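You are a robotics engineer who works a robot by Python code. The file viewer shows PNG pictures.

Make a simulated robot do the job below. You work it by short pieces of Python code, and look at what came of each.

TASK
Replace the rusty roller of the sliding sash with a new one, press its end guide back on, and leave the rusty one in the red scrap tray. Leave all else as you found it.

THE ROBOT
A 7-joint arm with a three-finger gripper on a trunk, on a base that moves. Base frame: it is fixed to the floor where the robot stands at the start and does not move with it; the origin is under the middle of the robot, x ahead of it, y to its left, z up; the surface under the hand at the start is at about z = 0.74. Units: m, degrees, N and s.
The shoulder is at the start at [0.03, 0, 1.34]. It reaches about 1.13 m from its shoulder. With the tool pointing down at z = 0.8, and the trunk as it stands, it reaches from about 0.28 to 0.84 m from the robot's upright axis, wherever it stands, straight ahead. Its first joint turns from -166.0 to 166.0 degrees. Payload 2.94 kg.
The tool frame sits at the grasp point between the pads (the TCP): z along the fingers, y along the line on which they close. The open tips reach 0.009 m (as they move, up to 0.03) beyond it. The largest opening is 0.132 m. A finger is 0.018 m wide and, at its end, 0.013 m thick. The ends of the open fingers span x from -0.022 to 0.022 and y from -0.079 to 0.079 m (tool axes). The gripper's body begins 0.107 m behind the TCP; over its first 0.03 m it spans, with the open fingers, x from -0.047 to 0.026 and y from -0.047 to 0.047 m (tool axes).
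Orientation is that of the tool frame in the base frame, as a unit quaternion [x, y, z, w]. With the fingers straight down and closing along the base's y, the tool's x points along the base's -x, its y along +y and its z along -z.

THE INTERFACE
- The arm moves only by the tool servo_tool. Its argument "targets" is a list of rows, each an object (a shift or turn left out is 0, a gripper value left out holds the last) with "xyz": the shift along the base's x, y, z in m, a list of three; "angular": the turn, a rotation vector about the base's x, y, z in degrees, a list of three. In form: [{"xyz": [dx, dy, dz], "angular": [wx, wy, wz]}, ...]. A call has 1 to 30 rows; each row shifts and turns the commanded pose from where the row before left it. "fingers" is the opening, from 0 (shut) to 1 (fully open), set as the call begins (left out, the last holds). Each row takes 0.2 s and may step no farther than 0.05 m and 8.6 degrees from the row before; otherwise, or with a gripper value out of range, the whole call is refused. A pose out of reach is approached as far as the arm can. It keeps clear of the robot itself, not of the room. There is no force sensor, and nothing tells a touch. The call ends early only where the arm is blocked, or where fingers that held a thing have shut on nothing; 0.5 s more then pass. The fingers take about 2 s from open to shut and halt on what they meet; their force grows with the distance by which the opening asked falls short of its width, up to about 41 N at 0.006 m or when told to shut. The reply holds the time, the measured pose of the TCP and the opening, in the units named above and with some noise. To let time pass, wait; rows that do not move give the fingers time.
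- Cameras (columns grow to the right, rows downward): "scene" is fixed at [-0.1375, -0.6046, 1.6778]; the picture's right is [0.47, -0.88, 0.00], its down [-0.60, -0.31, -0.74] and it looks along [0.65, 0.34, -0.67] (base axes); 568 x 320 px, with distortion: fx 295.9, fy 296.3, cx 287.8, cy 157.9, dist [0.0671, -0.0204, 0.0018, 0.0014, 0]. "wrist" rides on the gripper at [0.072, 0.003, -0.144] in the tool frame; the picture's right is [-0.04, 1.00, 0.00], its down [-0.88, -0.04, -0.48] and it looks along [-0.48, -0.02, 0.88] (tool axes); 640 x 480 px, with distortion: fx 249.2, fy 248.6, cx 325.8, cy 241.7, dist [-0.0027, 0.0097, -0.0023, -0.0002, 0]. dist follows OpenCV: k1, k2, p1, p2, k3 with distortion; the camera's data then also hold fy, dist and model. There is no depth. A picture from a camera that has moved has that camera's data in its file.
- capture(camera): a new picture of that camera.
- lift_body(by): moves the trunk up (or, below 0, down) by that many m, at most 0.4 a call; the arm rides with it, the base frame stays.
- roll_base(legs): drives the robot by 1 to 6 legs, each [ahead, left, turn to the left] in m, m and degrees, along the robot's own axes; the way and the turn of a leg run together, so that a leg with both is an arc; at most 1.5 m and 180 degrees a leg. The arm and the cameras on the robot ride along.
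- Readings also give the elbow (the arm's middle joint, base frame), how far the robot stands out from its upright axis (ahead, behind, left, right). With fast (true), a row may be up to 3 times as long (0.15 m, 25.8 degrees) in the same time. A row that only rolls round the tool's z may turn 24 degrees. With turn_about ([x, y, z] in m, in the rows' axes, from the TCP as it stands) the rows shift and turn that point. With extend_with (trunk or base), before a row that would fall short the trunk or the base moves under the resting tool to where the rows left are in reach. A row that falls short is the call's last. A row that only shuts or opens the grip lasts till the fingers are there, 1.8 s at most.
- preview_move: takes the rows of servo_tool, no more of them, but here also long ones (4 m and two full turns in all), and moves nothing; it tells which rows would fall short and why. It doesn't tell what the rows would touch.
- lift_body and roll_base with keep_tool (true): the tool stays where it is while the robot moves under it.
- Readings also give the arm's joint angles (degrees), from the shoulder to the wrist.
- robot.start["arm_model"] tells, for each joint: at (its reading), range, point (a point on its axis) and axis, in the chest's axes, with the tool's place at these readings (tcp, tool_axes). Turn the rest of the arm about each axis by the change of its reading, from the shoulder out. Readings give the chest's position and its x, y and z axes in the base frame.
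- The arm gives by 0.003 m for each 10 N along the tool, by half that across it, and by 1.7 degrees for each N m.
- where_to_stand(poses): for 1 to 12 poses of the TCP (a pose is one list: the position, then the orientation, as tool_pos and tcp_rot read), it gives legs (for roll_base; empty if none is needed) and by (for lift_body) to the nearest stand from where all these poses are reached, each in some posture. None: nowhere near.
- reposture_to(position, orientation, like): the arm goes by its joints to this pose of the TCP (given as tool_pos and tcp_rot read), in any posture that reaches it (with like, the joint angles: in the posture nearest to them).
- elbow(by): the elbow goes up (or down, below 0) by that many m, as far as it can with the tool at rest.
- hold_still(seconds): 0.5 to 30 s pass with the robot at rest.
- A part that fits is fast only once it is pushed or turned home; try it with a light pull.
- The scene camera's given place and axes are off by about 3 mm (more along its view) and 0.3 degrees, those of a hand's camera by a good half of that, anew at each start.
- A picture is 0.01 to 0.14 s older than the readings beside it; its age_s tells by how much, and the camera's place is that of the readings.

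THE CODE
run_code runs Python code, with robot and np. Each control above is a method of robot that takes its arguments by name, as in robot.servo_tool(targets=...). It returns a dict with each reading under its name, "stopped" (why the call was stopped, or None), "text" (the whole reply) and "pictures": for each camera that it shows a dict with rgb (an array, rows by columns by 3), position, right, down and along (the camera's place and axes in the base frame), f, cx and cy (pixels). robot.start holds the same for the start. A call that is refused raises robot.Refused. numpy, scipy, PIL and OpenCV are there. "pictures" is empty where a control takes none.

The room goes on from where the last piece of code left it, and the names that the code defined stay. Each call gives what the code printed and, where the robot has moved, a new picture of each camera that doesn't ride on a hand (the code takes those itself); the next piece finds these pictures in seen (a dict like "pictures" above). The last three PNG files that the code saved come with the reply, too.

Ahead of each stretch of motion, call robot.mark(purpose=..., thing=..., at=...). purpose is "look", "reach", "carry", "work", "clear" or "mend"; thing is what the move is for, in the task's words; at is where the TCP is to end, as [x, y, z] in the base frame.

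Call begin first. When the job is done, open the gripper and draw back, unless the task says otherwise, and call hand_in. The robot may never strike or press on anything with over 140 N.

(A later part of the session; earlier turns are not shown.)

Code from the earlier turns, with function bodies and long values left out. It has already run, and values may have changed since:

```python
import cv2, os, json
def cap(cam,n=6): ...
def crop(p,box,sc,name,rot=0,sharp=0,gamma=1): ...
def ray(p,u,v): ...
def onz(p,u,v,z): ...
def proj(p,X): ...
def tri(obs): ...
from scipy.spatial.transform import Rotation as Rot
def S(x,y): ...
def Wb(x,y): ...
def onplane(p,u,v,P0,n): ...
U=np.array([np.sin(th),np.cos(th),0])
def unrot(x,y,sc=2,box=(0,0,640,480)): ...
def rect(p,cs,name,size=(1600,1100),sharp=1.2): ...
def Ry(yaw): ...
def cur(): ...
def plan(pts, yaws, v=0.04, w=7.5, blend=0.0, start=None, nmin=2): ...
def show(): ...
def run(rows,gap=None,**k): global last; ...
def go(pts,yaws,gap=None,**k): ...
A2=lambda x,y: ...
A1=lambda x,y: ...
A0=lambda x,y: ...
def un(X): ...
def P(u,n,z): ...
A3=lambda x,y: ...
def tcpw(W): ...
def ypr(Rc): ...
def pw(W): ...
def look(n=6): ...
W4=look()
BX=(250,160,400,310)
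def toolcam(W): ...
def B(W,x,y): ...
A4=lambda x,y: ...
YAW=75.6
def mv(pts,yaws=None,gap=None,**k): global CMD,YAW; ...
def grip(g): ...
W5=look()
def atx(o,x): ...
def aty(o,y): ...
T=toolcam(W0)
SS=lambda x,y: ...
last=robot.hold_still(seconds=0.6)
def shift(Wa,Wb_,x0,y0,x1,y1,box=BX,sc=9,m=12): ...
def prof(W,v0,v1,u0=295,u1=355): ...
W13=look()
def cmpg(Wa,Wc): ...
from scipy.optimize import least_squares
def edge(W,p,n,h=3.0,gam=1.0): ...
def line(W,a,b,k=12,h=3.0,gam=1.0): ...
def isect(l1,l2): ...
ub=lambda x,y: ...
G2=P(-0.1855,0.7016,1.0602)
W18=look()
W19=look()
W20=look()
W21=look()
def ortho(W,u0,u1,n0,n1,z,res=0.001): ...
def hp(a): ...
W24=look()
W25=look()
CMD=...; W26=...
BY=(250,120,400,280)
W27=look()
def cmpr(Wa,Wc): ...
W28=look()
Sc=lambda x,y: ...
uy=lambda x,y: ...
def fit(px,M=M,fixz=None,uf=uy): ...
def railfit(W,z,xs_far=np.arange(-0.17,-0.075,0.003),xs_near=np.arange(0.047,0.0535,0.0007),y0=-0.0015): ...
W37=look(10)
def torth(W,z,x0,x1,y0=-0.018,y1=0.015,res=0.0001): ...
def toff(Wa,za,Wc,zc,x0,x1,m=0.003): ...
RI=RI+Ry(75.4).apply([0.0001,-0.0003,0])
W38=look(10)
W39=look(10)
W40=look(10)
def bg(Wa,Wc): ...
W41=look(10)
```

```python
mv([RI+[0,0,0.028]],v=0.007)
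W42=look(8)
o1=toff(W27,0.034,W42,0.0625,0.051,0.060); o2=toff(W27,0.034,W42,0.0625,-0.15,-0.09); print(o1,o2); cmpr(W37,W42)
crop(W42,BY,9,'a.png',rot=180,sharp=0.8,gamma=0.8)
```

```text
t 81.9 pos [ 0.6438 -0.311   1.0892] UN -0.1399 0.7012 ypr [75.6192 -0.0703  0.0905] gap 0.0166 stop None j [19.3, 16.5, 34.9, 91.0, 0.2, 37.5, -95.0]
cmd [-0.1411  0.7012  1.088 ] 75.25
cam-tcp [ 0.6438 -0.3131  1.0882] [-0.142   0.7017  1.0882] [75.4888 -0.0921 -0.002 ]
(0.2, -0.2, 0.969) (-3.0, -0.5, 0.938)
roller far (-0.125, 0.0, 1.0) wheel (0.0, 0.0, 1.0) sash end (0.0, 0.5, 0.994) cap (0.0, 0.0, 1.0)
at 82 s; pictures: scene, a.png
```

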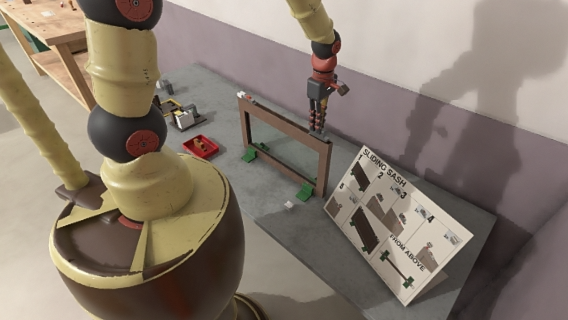

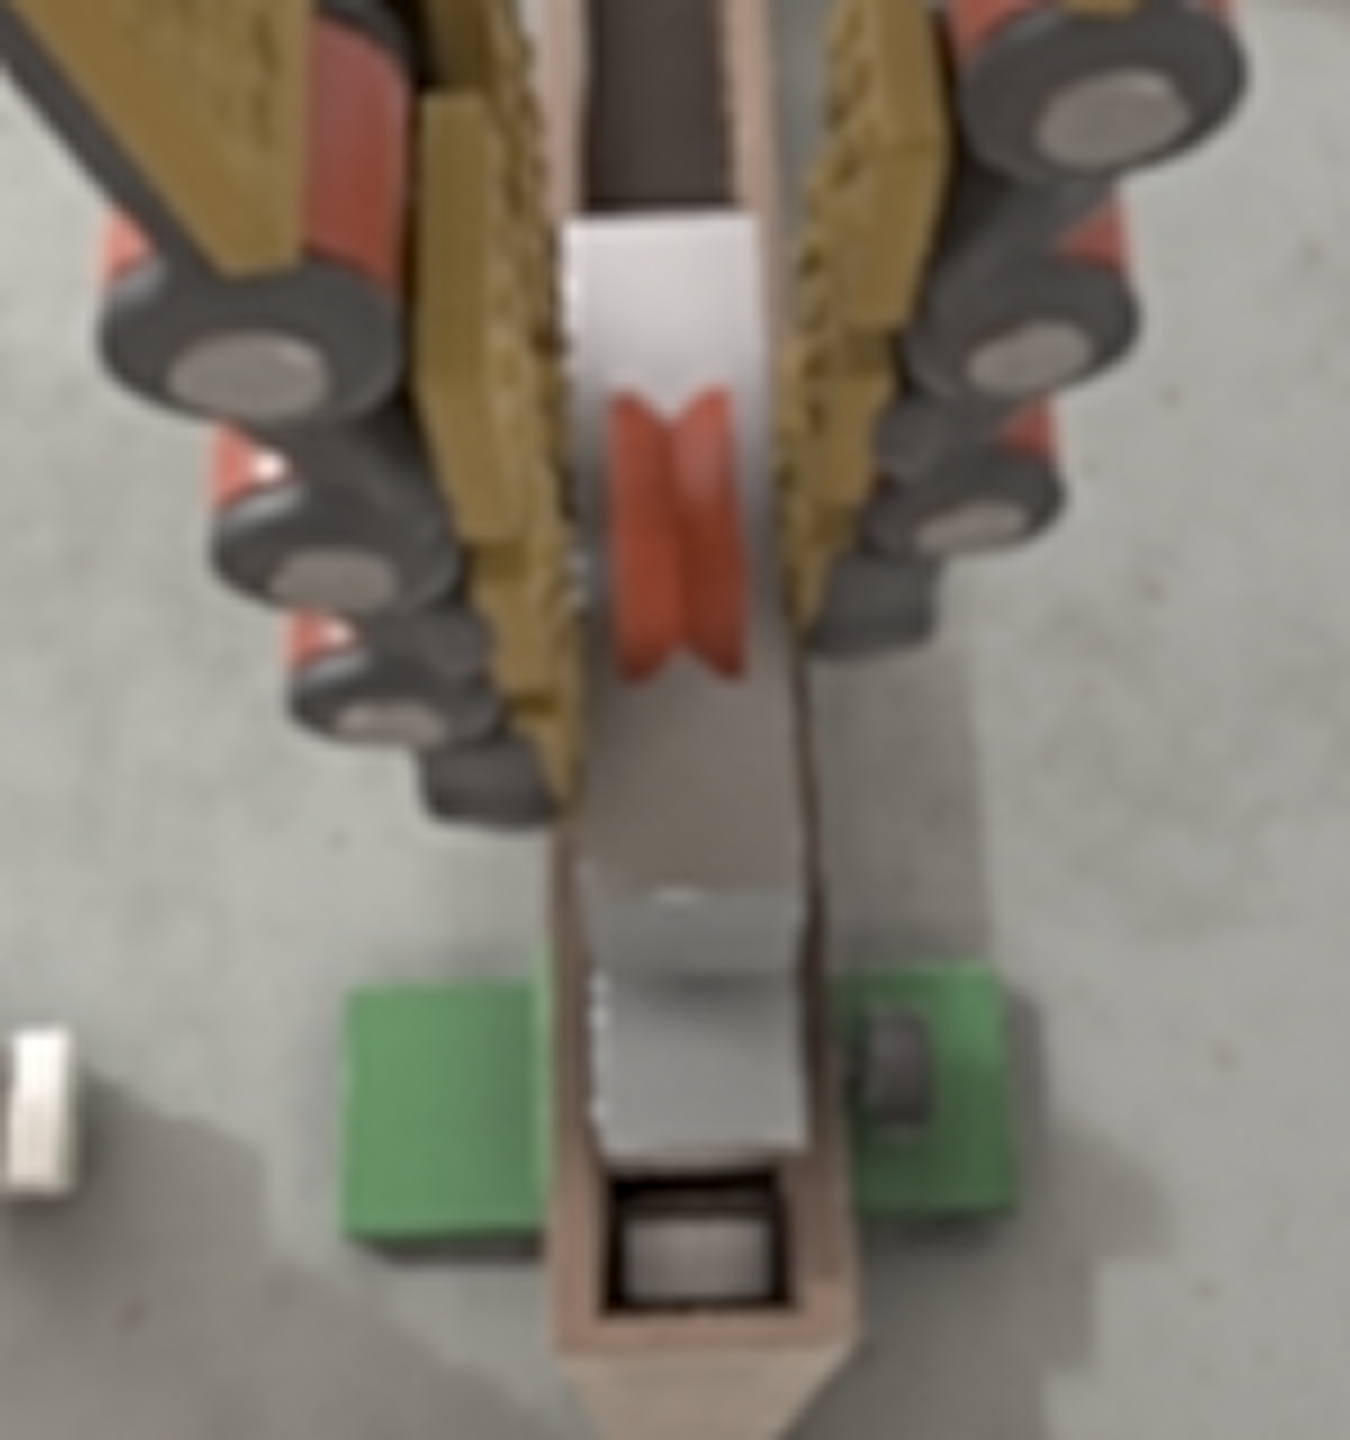

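```python
bp0=P(-0.2279,0.6605,0.7376); bn=np.cross(np.array([0.7171,-0.4648,0.9926])-bp0,np.array([0.4814,-0.8197,0.9990])-bp0); bn/=np.linalg.norm(bn)
def relpose(Wa,Wc,sashpts):
    g=lambda W:np.clip(cv2.resize(W['rgb'].mean(2).astype(np.float32)*120/W['rgb'][20:150,380:470].mean(),None,fx=3,fy=3,interpolation=cv2.INTER_CUBIC),0,255).astype(np.uint8)
    a,b=g(Wa),g(Wc); mask=np.zeros_like(a)
    poly=proj(Wa,[bp0,[0.7171,-0.4648,0.9926],[0.7171-0.05,-0.4648-0.075,0.9926],bp0+[-0.12,-0.18,0]])
    cv2.fillPoly(mask,[np.int32(poly*3+1)],255); mask[:30]=0
    c=cv2.goodFeaturesToTrack(a,60,0.05,25,mask=mask,blockSize=9)[:,0]
    X=[onplane(Wa,*(p-1)/3,bp0,bn) for p in c]
    X+=[P(-0.1522,0.6348,0.742),P(-0.103,0.6348,0.744),P(-0.1522,0.770,0.742)]*3+list(sashpts)*4
    X=np.array(X); p0=(proj(Wa,X)*3+1).astype(np.float32)
    p1,st,er=cv2.calcOpticalFlowPyrLK(a,b,p0,None,winSize=(25,25),maxLevel=2); uv=(p1-1)/3
    tp=tcpw(Wa)[0]
    def f(q):
        R_=Rot.from_rotvec(q[3:],degrees=True); Wq=dict(Wa); Wq['position']=tp+R_.apply(Wa['position']-tp)+P(*q[:3])/1000
        for k in ('right','down','along'): Wq[k]=R_.apply(Wa[k])
        return (proj(Wq,X)-uv).ravel()
    rs=least_squares(f,np.zeros(6),loss='soft_l1',f_scale=0.1); return np.round(rs.x,2),round(float(np.median(abs(rs.fun))),3)
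SP=[P(-0.197,0.692,1.026),P(-0.197,0.713,1.026)]
for n,W in dict(W26=W26,W28=W28,W39=W39,W40=W40,W41=W41).items(): print(n,relpose(W27,W,SP))
mv([RI+[0,0,0.018]],v=0.003)
if last['tool_pos'][2]<1.0805:
    mv([RI+[0,0,-0.011]],v=0.003)
W43=look(10); print(last['chest axes']); cmpr(W40,W43); print(relpose(W27,W43,SP))
crop(W43,BY,9,'a.png',rot=180,sharp=0.8,gamma=0.8)
```

```text
W26 (array([ 0.01,  0.07,  0.09, -0.09,  0.11, -0.03]), 0.078)
W28 (array([-0.19, -0.  ,  6.54,  0.06, -0.04, -0.01]), 0.065)
W39 (array([-0.04, -0.32,  1.27,  0.01, -0.12,  0.01]), 0.036)
W40 (array([ 0.02, -0.36, -0.57, -0.13, -0.03,  0.03]), 0.062)
W41 (array([-0.22,  0.01,  2.28,  0.03, -0.15,  0.01]), 0.066)
t 83.3 pos [ 0.6441 -0.3122  1.0793] UN -0.141 0.7018 ypr [75.6191 -0.1405  0.1811] gap 0.0166 stop None j [19.3, 17.2, 35.3, 90.7, 0.2, 36.6, -95.1]
cmd [-0.1411  0.7012  1.078 ] 75.25
t 85.8 pos [ 0.645  -0.3123  1.0583] UN -0.1409 0.7026 ypr [75.4587  0.041   0.3215] gap 0.0166 stop None j [19.1, 19.6, 36.0, 89.5, -0.2, 35.2, -94.5]
cmd [-0.1411  0.7012  1.049 ] 75.25
cam-tcp [ 0.6449 -0.313   1.0588] [-0.1416  0.7028  1.0588] [75.4818  0.137   0.2732]
[[1.0, -0.0007, -0.002], [0.0007, 1.0, -0.0003], [0.002, 0.0003, 1.0]]
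roller far (0.125, 0.0, 0.998) wheel (0.0, 0.0, 0.999) sash end (0.625, 0.0, 0.997) cap (0.0, 0.0, 0.999)
(array([ 0.02,  0.17, -0.71, -0.15,  0.06,  0.01]), 0.044)
at 86 s; pictures: scene, a.png
```

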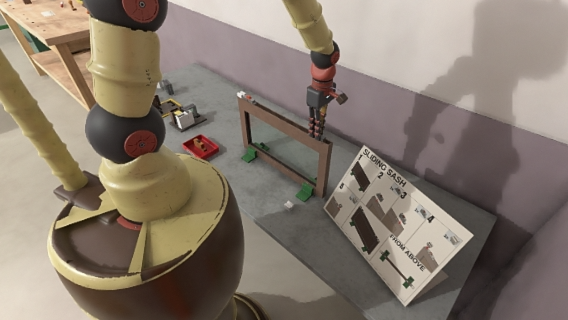

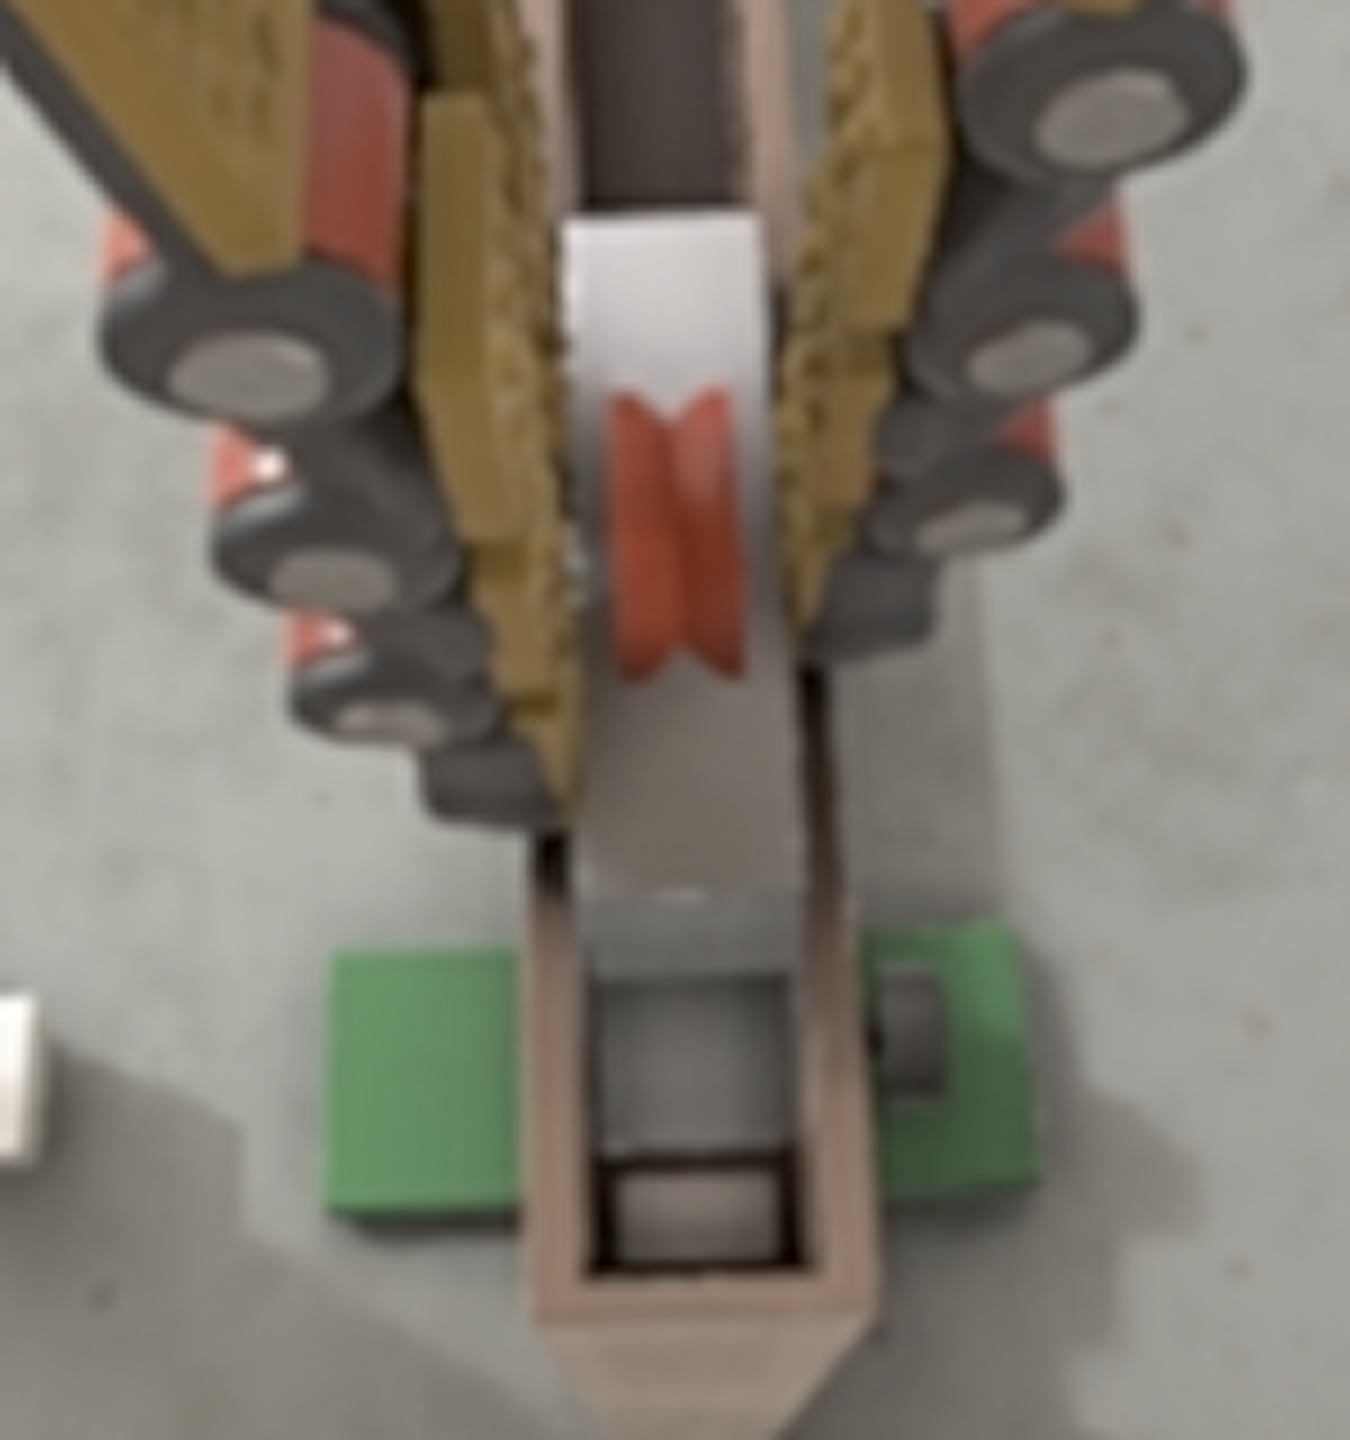

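```python
rows,X=plan([RI+[0,0,0.0010]],[YAW],start=(CMD,Ry(YAW)),v=0.004); run(rows+[dict(xyz=[0,0,0])]*2); CMD=RI+[0,0,0.0010]
W44=look(10); print(last['chest axes']); cmpr(W43,W44); print(relpose(W27,W44,SP),relpose(W43,W44,SP))
```

```text
t 87.3 pos [ 0.6448 -0.3119  1.062 ] UN -0.1405 0.7024 ypr [75.6191 -0.1405  0.1811] gap 0.0166 stop None j [19.3, 18.7, 36.0, 90.1, 0.3, 35.0, -95.0]
cam-tcp [ 0.643  -0.3154  1.0619] [-0.1443  0.7015  1.0619] [75.5621 -0.0504  0.1982]
[[1.0, -0.0006, -0.0046], [0.0006, 1.0, 0.0005], [0.0046, -0.0005, 1.0]]
roller far (-0.125, 0.0, 1.0) wheel (0.0, 0.0, 1.0) sash end (0.0, -0.125, 0.993) cap (0.125, 0.0, 0.998)
(array([-0.15,  0.03,  1.57,  0.04, -0.07, -0.  ]), 0.036) (array([-0.24, -0.13,  2.21,  0.2 , -0.13,  0.  ]), 0.042)
at 87 s; pictures: scene
```

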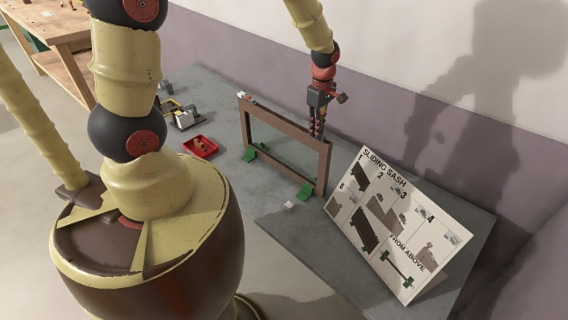

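```python
RI2=RI+0.0008*U
robot.mark(purpose='carry',thing='new roller',at=list(map(float,RI2+[0,0,-0.002])))
mv([RI2+[0,0,0.0003],RI2+[0,0,-0.0022]],v=0.0015)
W45=look(10); print(last['chest axes']); cmpr(W43,W45); print(relpose(W27,W45,SP))
```

```text
t 88.5 pos [ 0.6442 -0.3119  1.0602] UN -0.1407 0.7018 ypr [75.6193  0.0203  0.1608] gap 0.0166 stop None j [19.1, 18.9, 36.2, 90.1, 0.1, 34.7, -94.7]
cmd [-0.1403  0.7012  1.0578] 75.25
cam-tcp [ 0.6443 -0.313   1.0591] [-0.1417  0.7022  1.0591] [75.5594  0.0337  0.0116]
[[1.0, -0.0007, -0.0045], [0.0007, 1.0, 0.0004], [0.0045, -0.0004, 1.0]]
roller far (0.0, 0.0, 1.0) wheel (0.0, 0.0, 1.0) sash end (-0.125, -1.5, 0.996) cap (0.0, 0.0, 0.999)
(array([ 0.9 ,  0.04, -0.91, -0.07, -0.09,  0.06]), 0.07)
at 89 s; pictures: scene
```

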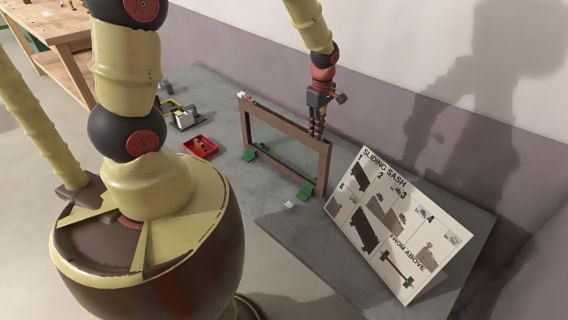

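```python
robot.mark(purpose='clear',thing='new roller',at=list(map(float,RI2+[0,0,-0.0006])))
mv([RI2+[0,0,-0.0006]],gap=0.040,nmin=3)
W46=look(10); print(relpose(W26,W46,SP))
crop(W46,BY,9,'a.png',rot=180,sharp=0.8,gamma=0.8); crop(W26,BY,9,'b.png',rot=180,sharp=0.8,gamma=0.8)
```

```text
t 89.9 pos [ 0.6451 -0.311   1.0587] UN -0.1396 0.7024 ypr [75.6192 -0.05    0.2513] gap 0.0393 stop None j [19.1, 18.9, 36.2, 90.1, 0.0, 34.7, -94.7]
cmd [-0.1403  0.7012  1.0594] 75.25
cam-tcp [ 0.6453 -0.313   1.0588] [-0.1414  0.7031  1.0588] [75.539  0.084  0.116]
(array([ 0.76,  0.  , -2.13, -0.01, -0.12,  0.05]), 0.052)
at 90 s; pictures: scene, a.png, b.png
```

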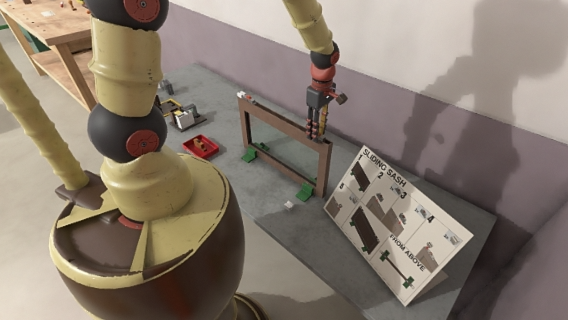

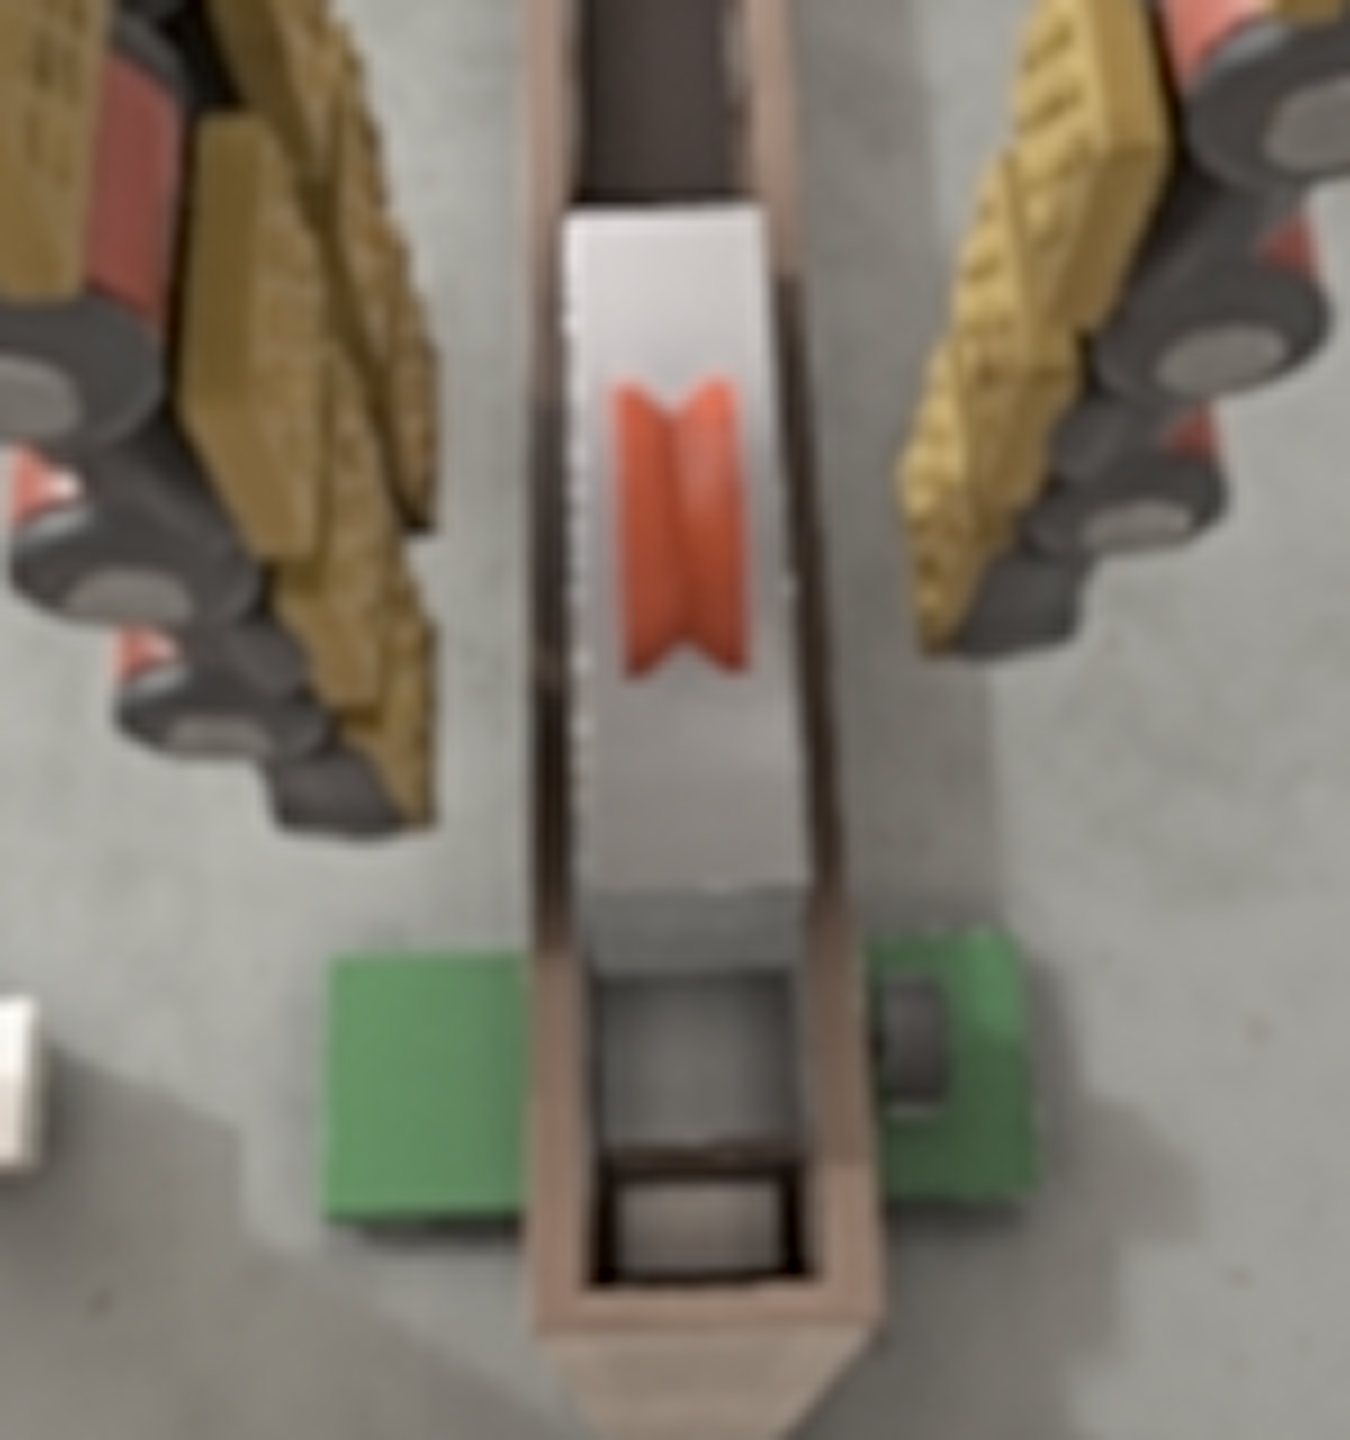

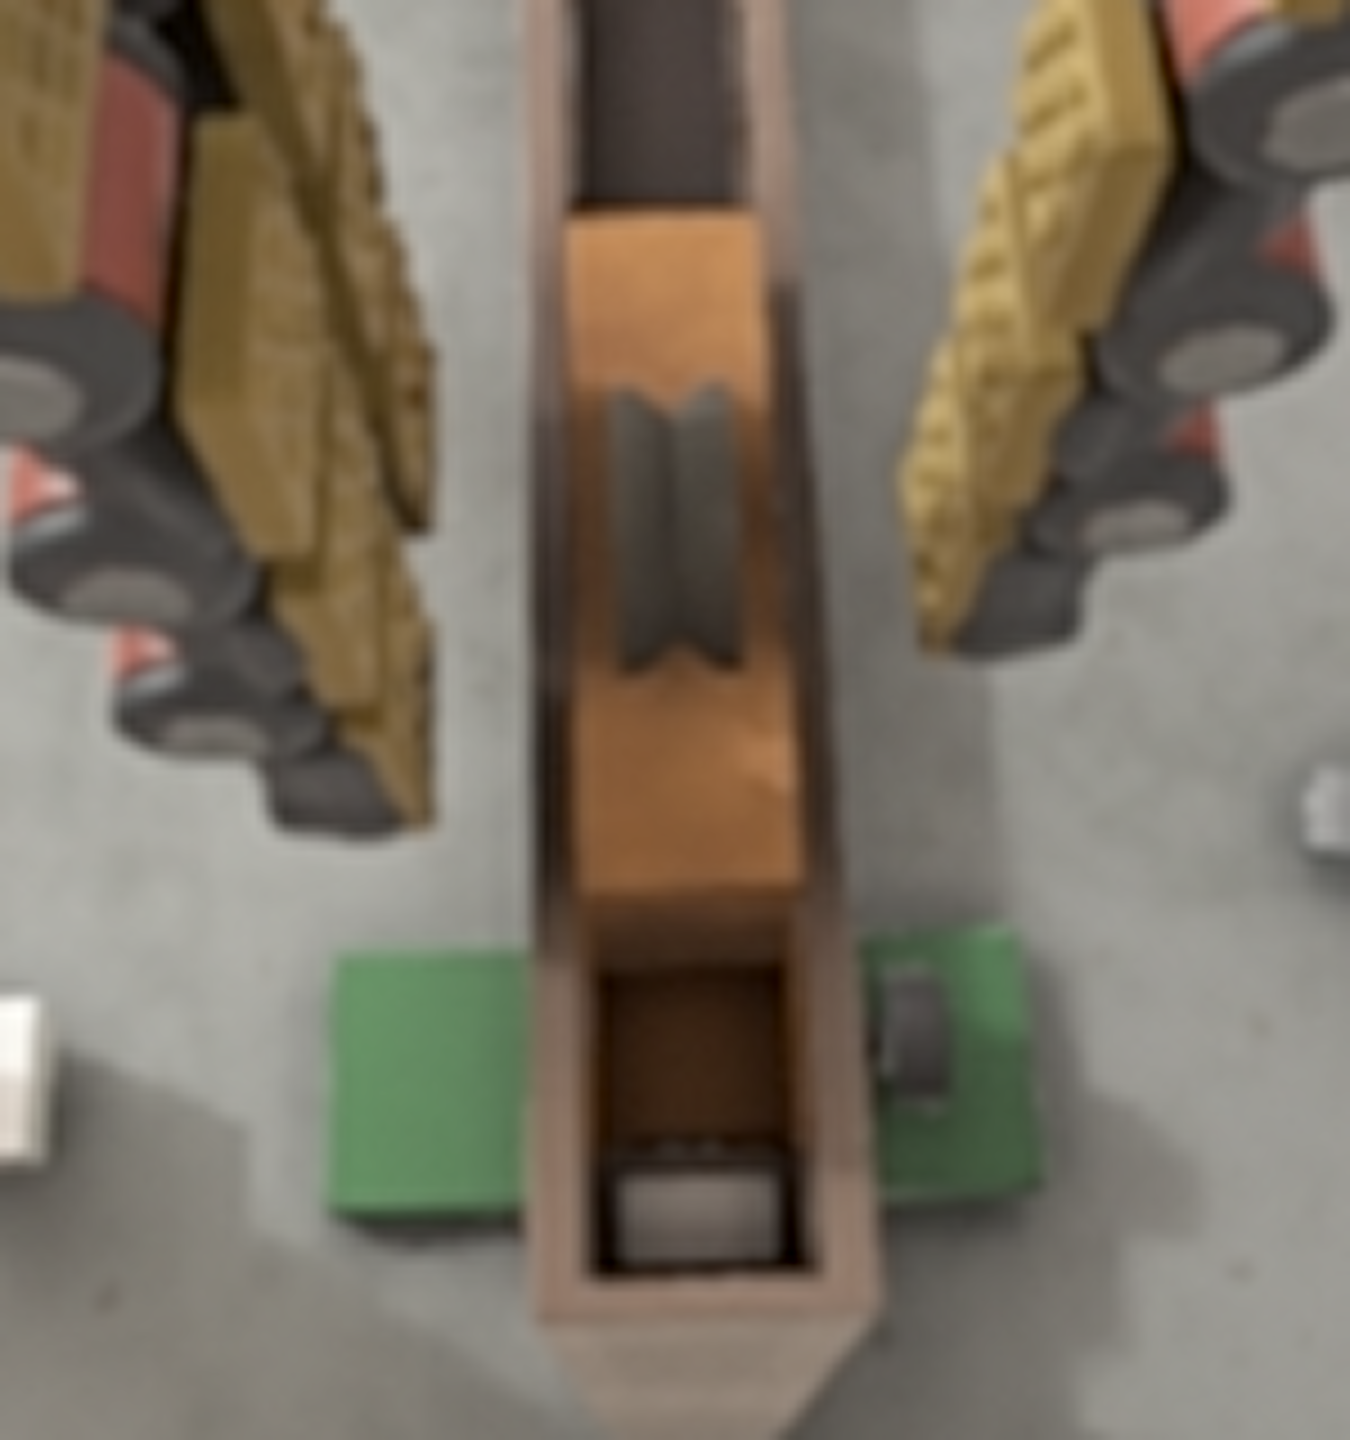

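```python
PG=P(-0.13,0.565,0.7845)
robot.mark(purpose='reach',thing='end guide',at=list(map(float,PG)))
pts=[P(-0.1403,0.7012,1.112),P(-0.133,0.58,1.095),P(-0.13,0.565,0.86),PG]; ys=[75.25,75.4,75.4,75.4]
rows,X=plan(pts,ys,start=(CMD,Ry(YAW)),blend=0.012,v=0.035)
print(np.array([un(x) for x in X]))
pv=robot.preview_move(targets=rows)['text']; print(len(rows),pv)
if 'every row' in pv:
    mv(pts,ys,blend=0.012,v=0.035)
    W47=look(10); crop(W47,BX,9,'a.png',rot=180,sharp=0.8); cmpg(W25,W47)
```

```text
[[-0.1403  0.7012  1.0594]
 [-0.1403  0.7012  1.071 ]
 [-0.1403  0.7008  1.0937]
 [-0.1393  0.6841  1.1092]
 [-0.1372  0.6502  1.1048]
 [-0.1352  0.6159  1.1   ]
 [-0.1333  0.5853  1.0917]
 [-0.1326  0.5779  1.0619]
 [-0.1321  0.5757  1.0272]
 [-0.1317  0.5735  0.9926]
 [-0.1313  0.5713  0.9579]
 [-0.1308  0.569   0.9233]
 [-0.1304  0.5668  0.8886]
 [-0.13    0.5652  0.854 ]
 [-0.13    0.565   0.8192]
 [-0.13    0.565   0.7961]
 [-0.13    0.565   0.7845]]
16 every row is in reach
t 94.4 pos [ 0.515  -0.2671  0.7861] UN -0.1296 0.5655 ypr [75.4588  0.1111  0.2308] gap 0.0393 stop None j [19.1, 37.6, 54.6, 85.8, -1.2, 1.9, -93.6]
cmd [-0.13    0.565   0.7845] 75.4
cam-tcp [ 0.5148 -0.2687  0.7858] [-0.1312  0.5656  0.7858] [75.5898  0.0395  0.071 ]
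guide far edge (-0.5, 1.5, 0.988) bottom edge (-0.5, 1.625, 0.992) roller far (-0.375, 0.875, 0.991) cap (-0.25, 0.125, 0.992)
at 94 s; pictures: scene, a.png
```

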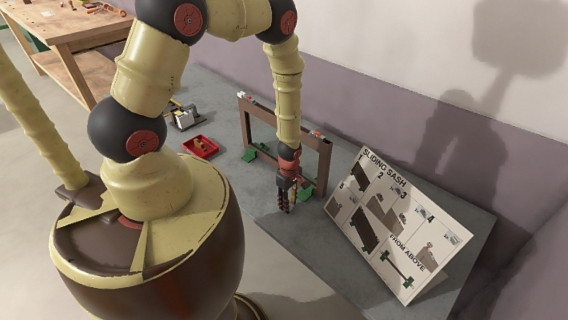

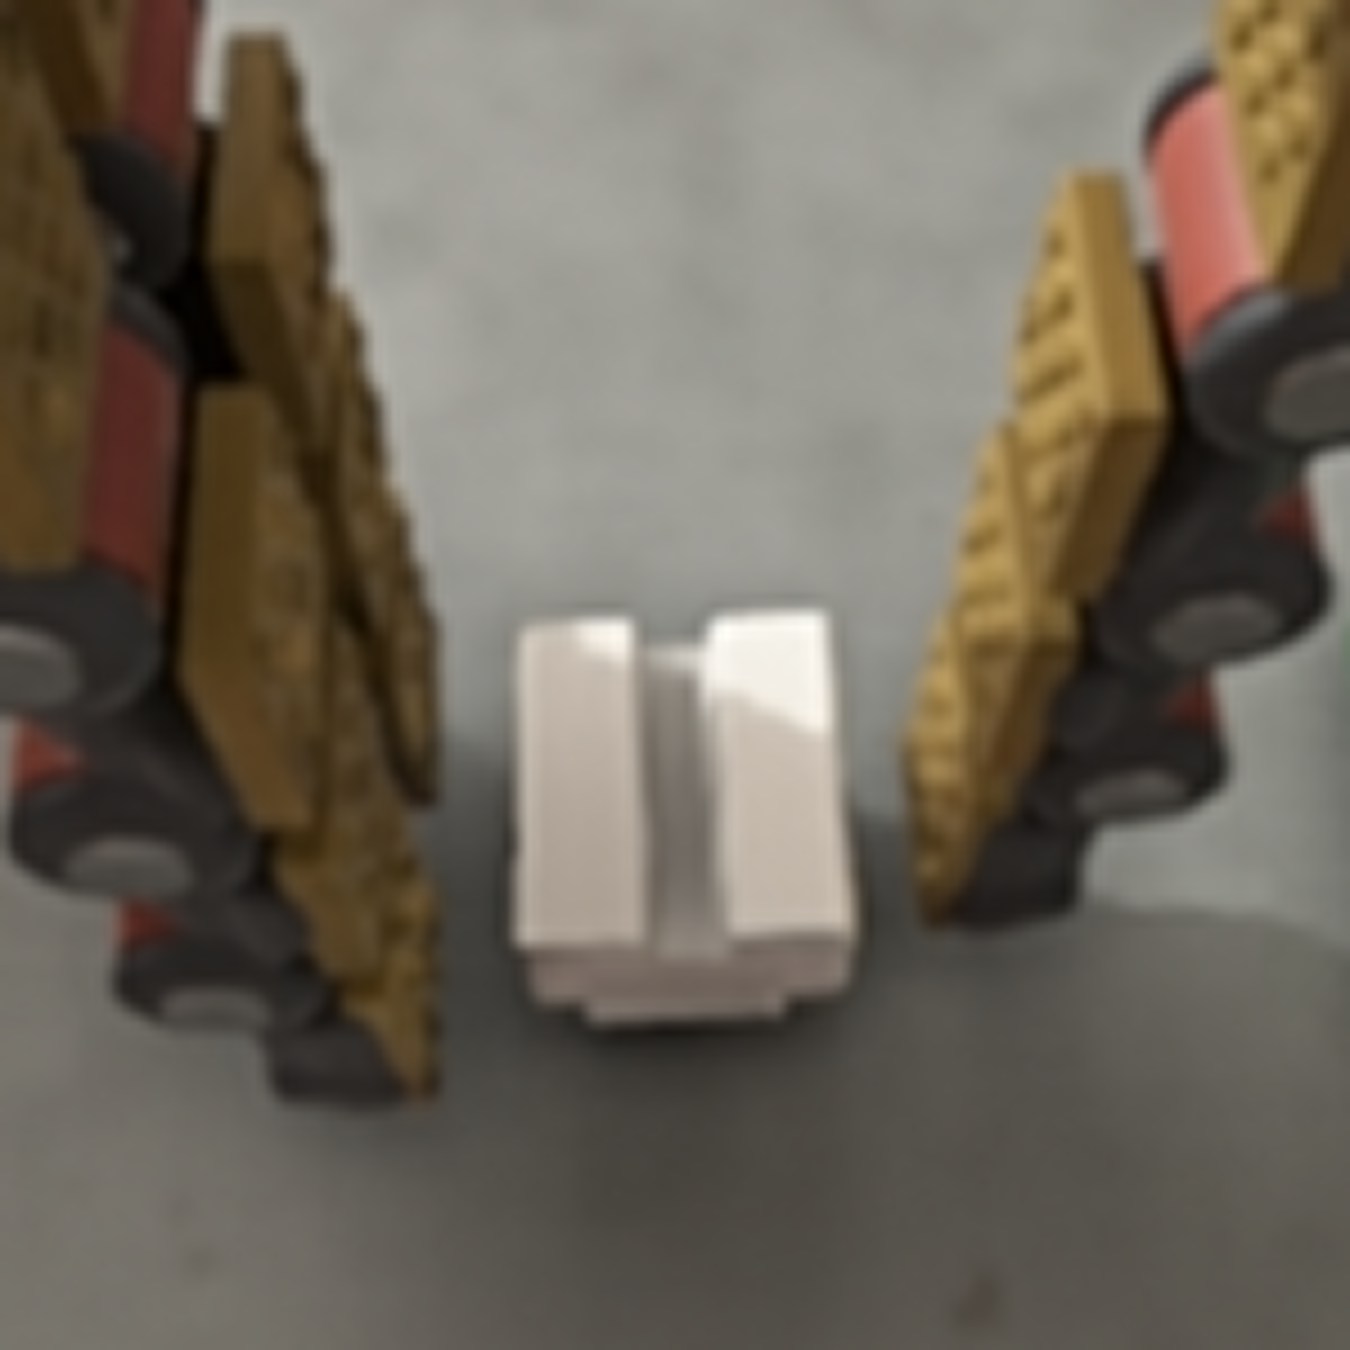

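```python
mv([PG+0.001*U],gap=0)
W48=look(10); cmpg(W24,W48); crop(W48,BX,9,'b.png',rot=180,sharp=0.8)
if 0.0245<last['finger_gap']<0.027:
    robot.mark(purpose='carry',thing='end guide',at=list(map(float,G2)))
    pts=[P(-0.13,0.565,0.85),P(-0.16,0.595,1.105),P(-0.1855,0.7016,1.118),P(-0.1855,0.7016,1.0902)]
    mv(pts,blend=0.015,v=0.04)
    W49=look(10); crop(W49,BX,9,'a.png',rot=180,sharp=0.8); cmpg(W21,W49); print(relpose(W21,W49,SP)); print(relpose(W19,W20,SP),relpose(W19,W18,SP),relpose(W19,W5,SP),relpose(W19,W4,SP),relpose(W19,W13,SP))
```

```text
t 95.7 pos [ 0.516  -0.2671  0.784 ] UN -0.1294 0.5664 ypr [75.4588  0.1111  0.2308] gap 0.0262 stop None j [19.0, 37.7, 54.6, 85.7, -1.4, 2.0, -93.2]
cmd [-0.129   0.565   0.7845] 75.4
cam-tcp [ 0.5153 -0.269   0.7837] [-0.1314  0.5663  0.7837] [75.6269  0.137   0.1672]
guide far edge (0.125, 0.75, 0.985) bottom edge (-0.125, 0.625, 0.993) roller far (0.0, 0.5, 0.993) cap (0.0, 0.0, 1.0)
t 99.5 pos [ 0.6352 -0.3557  1.0907] UN -0.1853 0.704 ypr [75.4588  0.1111  0.2308] gap 0.0262 stop None j [23.7, 17.2, 34.5, 89.8, -0.1, 38.4, -99.2]
cmd [-0.1855  0.7016  1.0902] 75.4
cam-tcp [ 0.6355 -0.3563  1.0897] [-0.1858  0.7045  1.0897] [75.6102 -0.0386  0.2099]
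guide far edge (-0.5, 0.875, 0.89) bottom edge (0.25, 0.5, 0.992) roller far (1.0, 1.125, 0.988) cap (0.0, 0.0, 1.0)
(array([-0.88,  0.6 ,  0.38,  0.02, -0.03,  0.11]), 0.055)
(array([-1.21,  1.  ,  3.28,  0.35,  0.23,  0.18]), 0.181) (array([-0.07,  0.82, -0.13, -0.15, -0.12, -0.16]), 0.095) (array([-0.16,  0.08, -0.84, -0.02,  0.07, -0.08]), 0.062) (array([ 0.28,  2.24, -0.67, -0.14, -0.01, -0.03]), 0.1) (array([ 0.22, -0.4 , -3.78,  0.03, -0.37, -0.15]), 0.119)
at 100 s; pictures: scene, b.png, a.png
```

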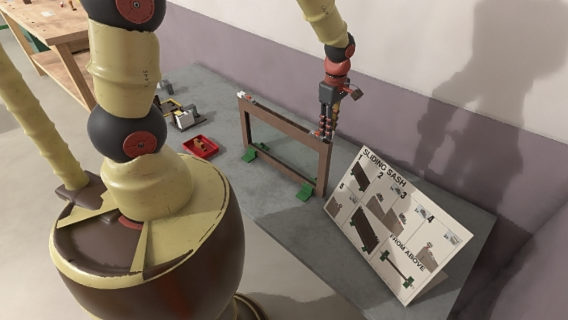

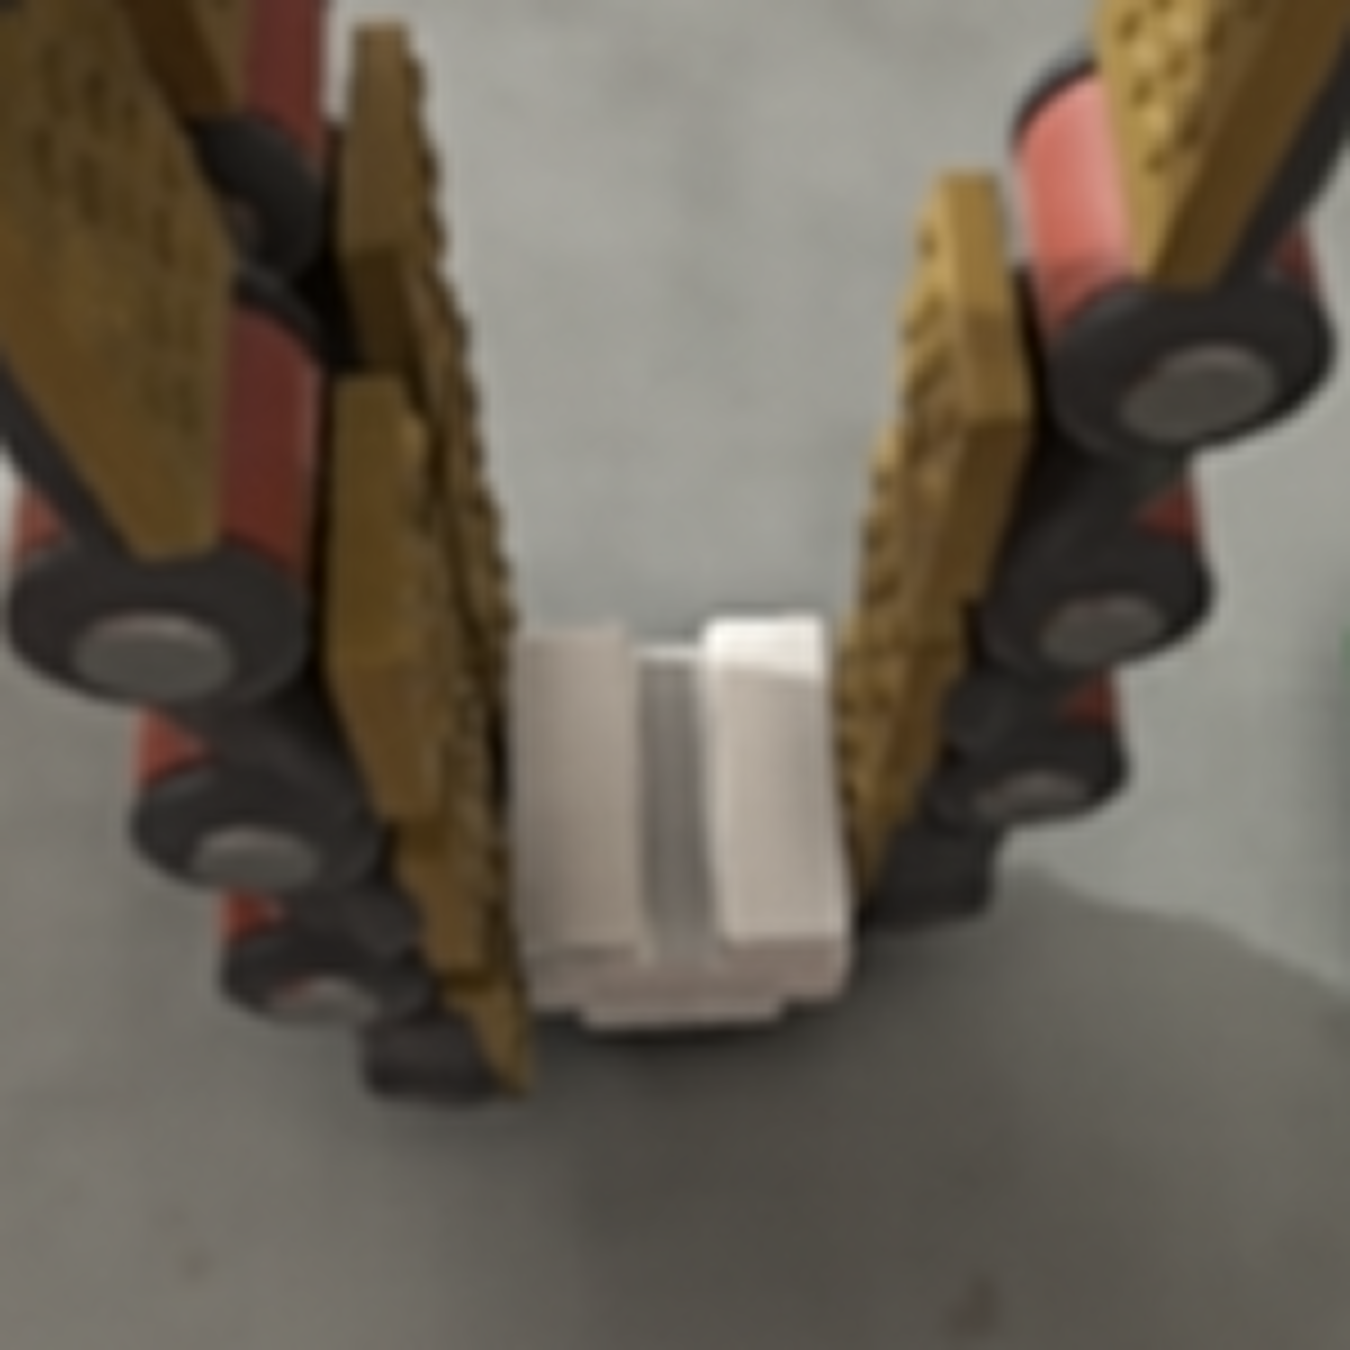

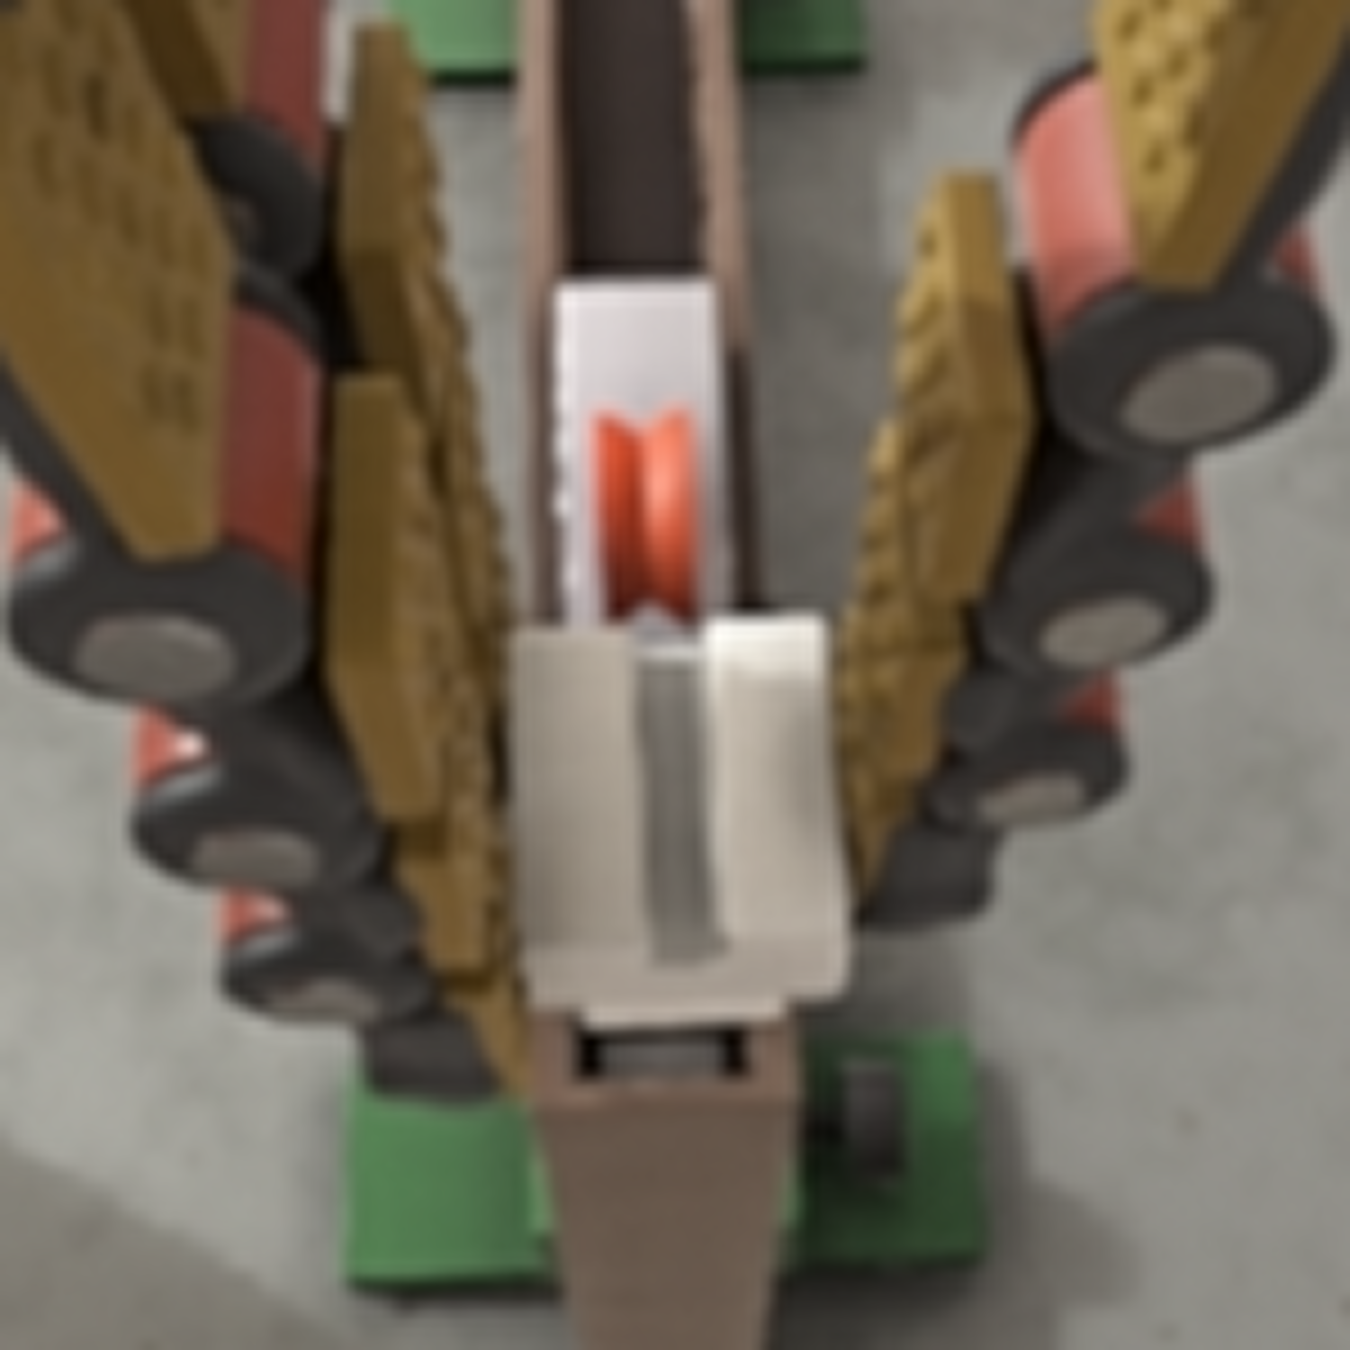

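```python
def ctr(W,xl,xr,ys,z):
    v=[]
    for y in ys:
        e=[]
        for x in (xl,xr):
            p=np.array(ub(x,y))
            for it in range(2): p=edge(W,p,np.array([1.,0]),h=1.75)[0]
            e.append(onz(T,*p,z)[1])
        v.append([np.mean(e),e[0]-e[1]])
    return np.round(np.mean(v,0)*1000,2)
def xe(W,xs,y,z):
    v=[]
    for x in xs:
        p=np.array(ub(x,y))
        for it in range(3): p=edge(W,p,np.array([0.,1]),h=1.5)[0]
        v.append(onz(T,*p,z)[0])
    return round(np.median(v)*1000,2)
print('W49 pocket',ctr(W49,575,750,[1045,1055,1065],0.064),'plug',ctr(W49,583,783,[1012,1016],0.044),'x',xe(W49,range(590,745,15),1077,0.064),xe(W49,range(600,745,15),1025,0.046))
print('W21 pocket',ctr(W21,580,760,[1050,1060,1070],0.064),'plug',ctr(W21,582,782,[1016,1020],0.044),'x',xe(W21,range(595,750,15),1083,0.064),xe(W21,range(600,745,15),1031,0.046))
print('W48 plug',ctr(W48,583,783,[1012,1016],0.044),'body',ctr(W48,520,848,[900,920,930],0.019))
GI=P(-0.1855+0.0004,0.7016-0.0009,1.0602)
mv([GI+[0,0,0.027],GI+[0,0,0.0255]],[75.35,75.35],v=0.003)
W50=look(10); crop(W50,BX,9,'a.png',rot=180,sharp=0.8); print(relpose(W49,W50,SP),last['chest axes'])
```

```text
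W49 pocket [ 0.4 16.3] plug [-1.57 17.34] x 9.75 10.52
W21 pocket [-0.26 17.02] plug [-1.34 17.3 ] x 10.51 10.93
W48 plug [-1.24 17.01] body [-1.18 25.58]
t 100.6 pos [ 0.6323 -0.3546  1.0869] UN -0.185 0.7009 ypr [75.4588  0.1111  0.2308] gap 0.0262 stop None j [23.7, 17.4, 34.8, 90.0, -0.1, 37.8, -99.2]
cmd [-0.1851  0.7007  1.0857] 75.35
cam-tcp [ 0.6331 -0.3556  1.0856] [-0.1857  0.702   1.0856] [75.4984  0.0879  0.1723]
(array([ 1.12, -1.28, -5.08, -0.05,  0.02, -0.15]), 0.1) [[1.0, -0.0007, -0.0046], [0.0007, 1.0, 0.0009], [0.0046, -0.0009, 1.0]]
at 101 s; pictures: scene, a.png
```

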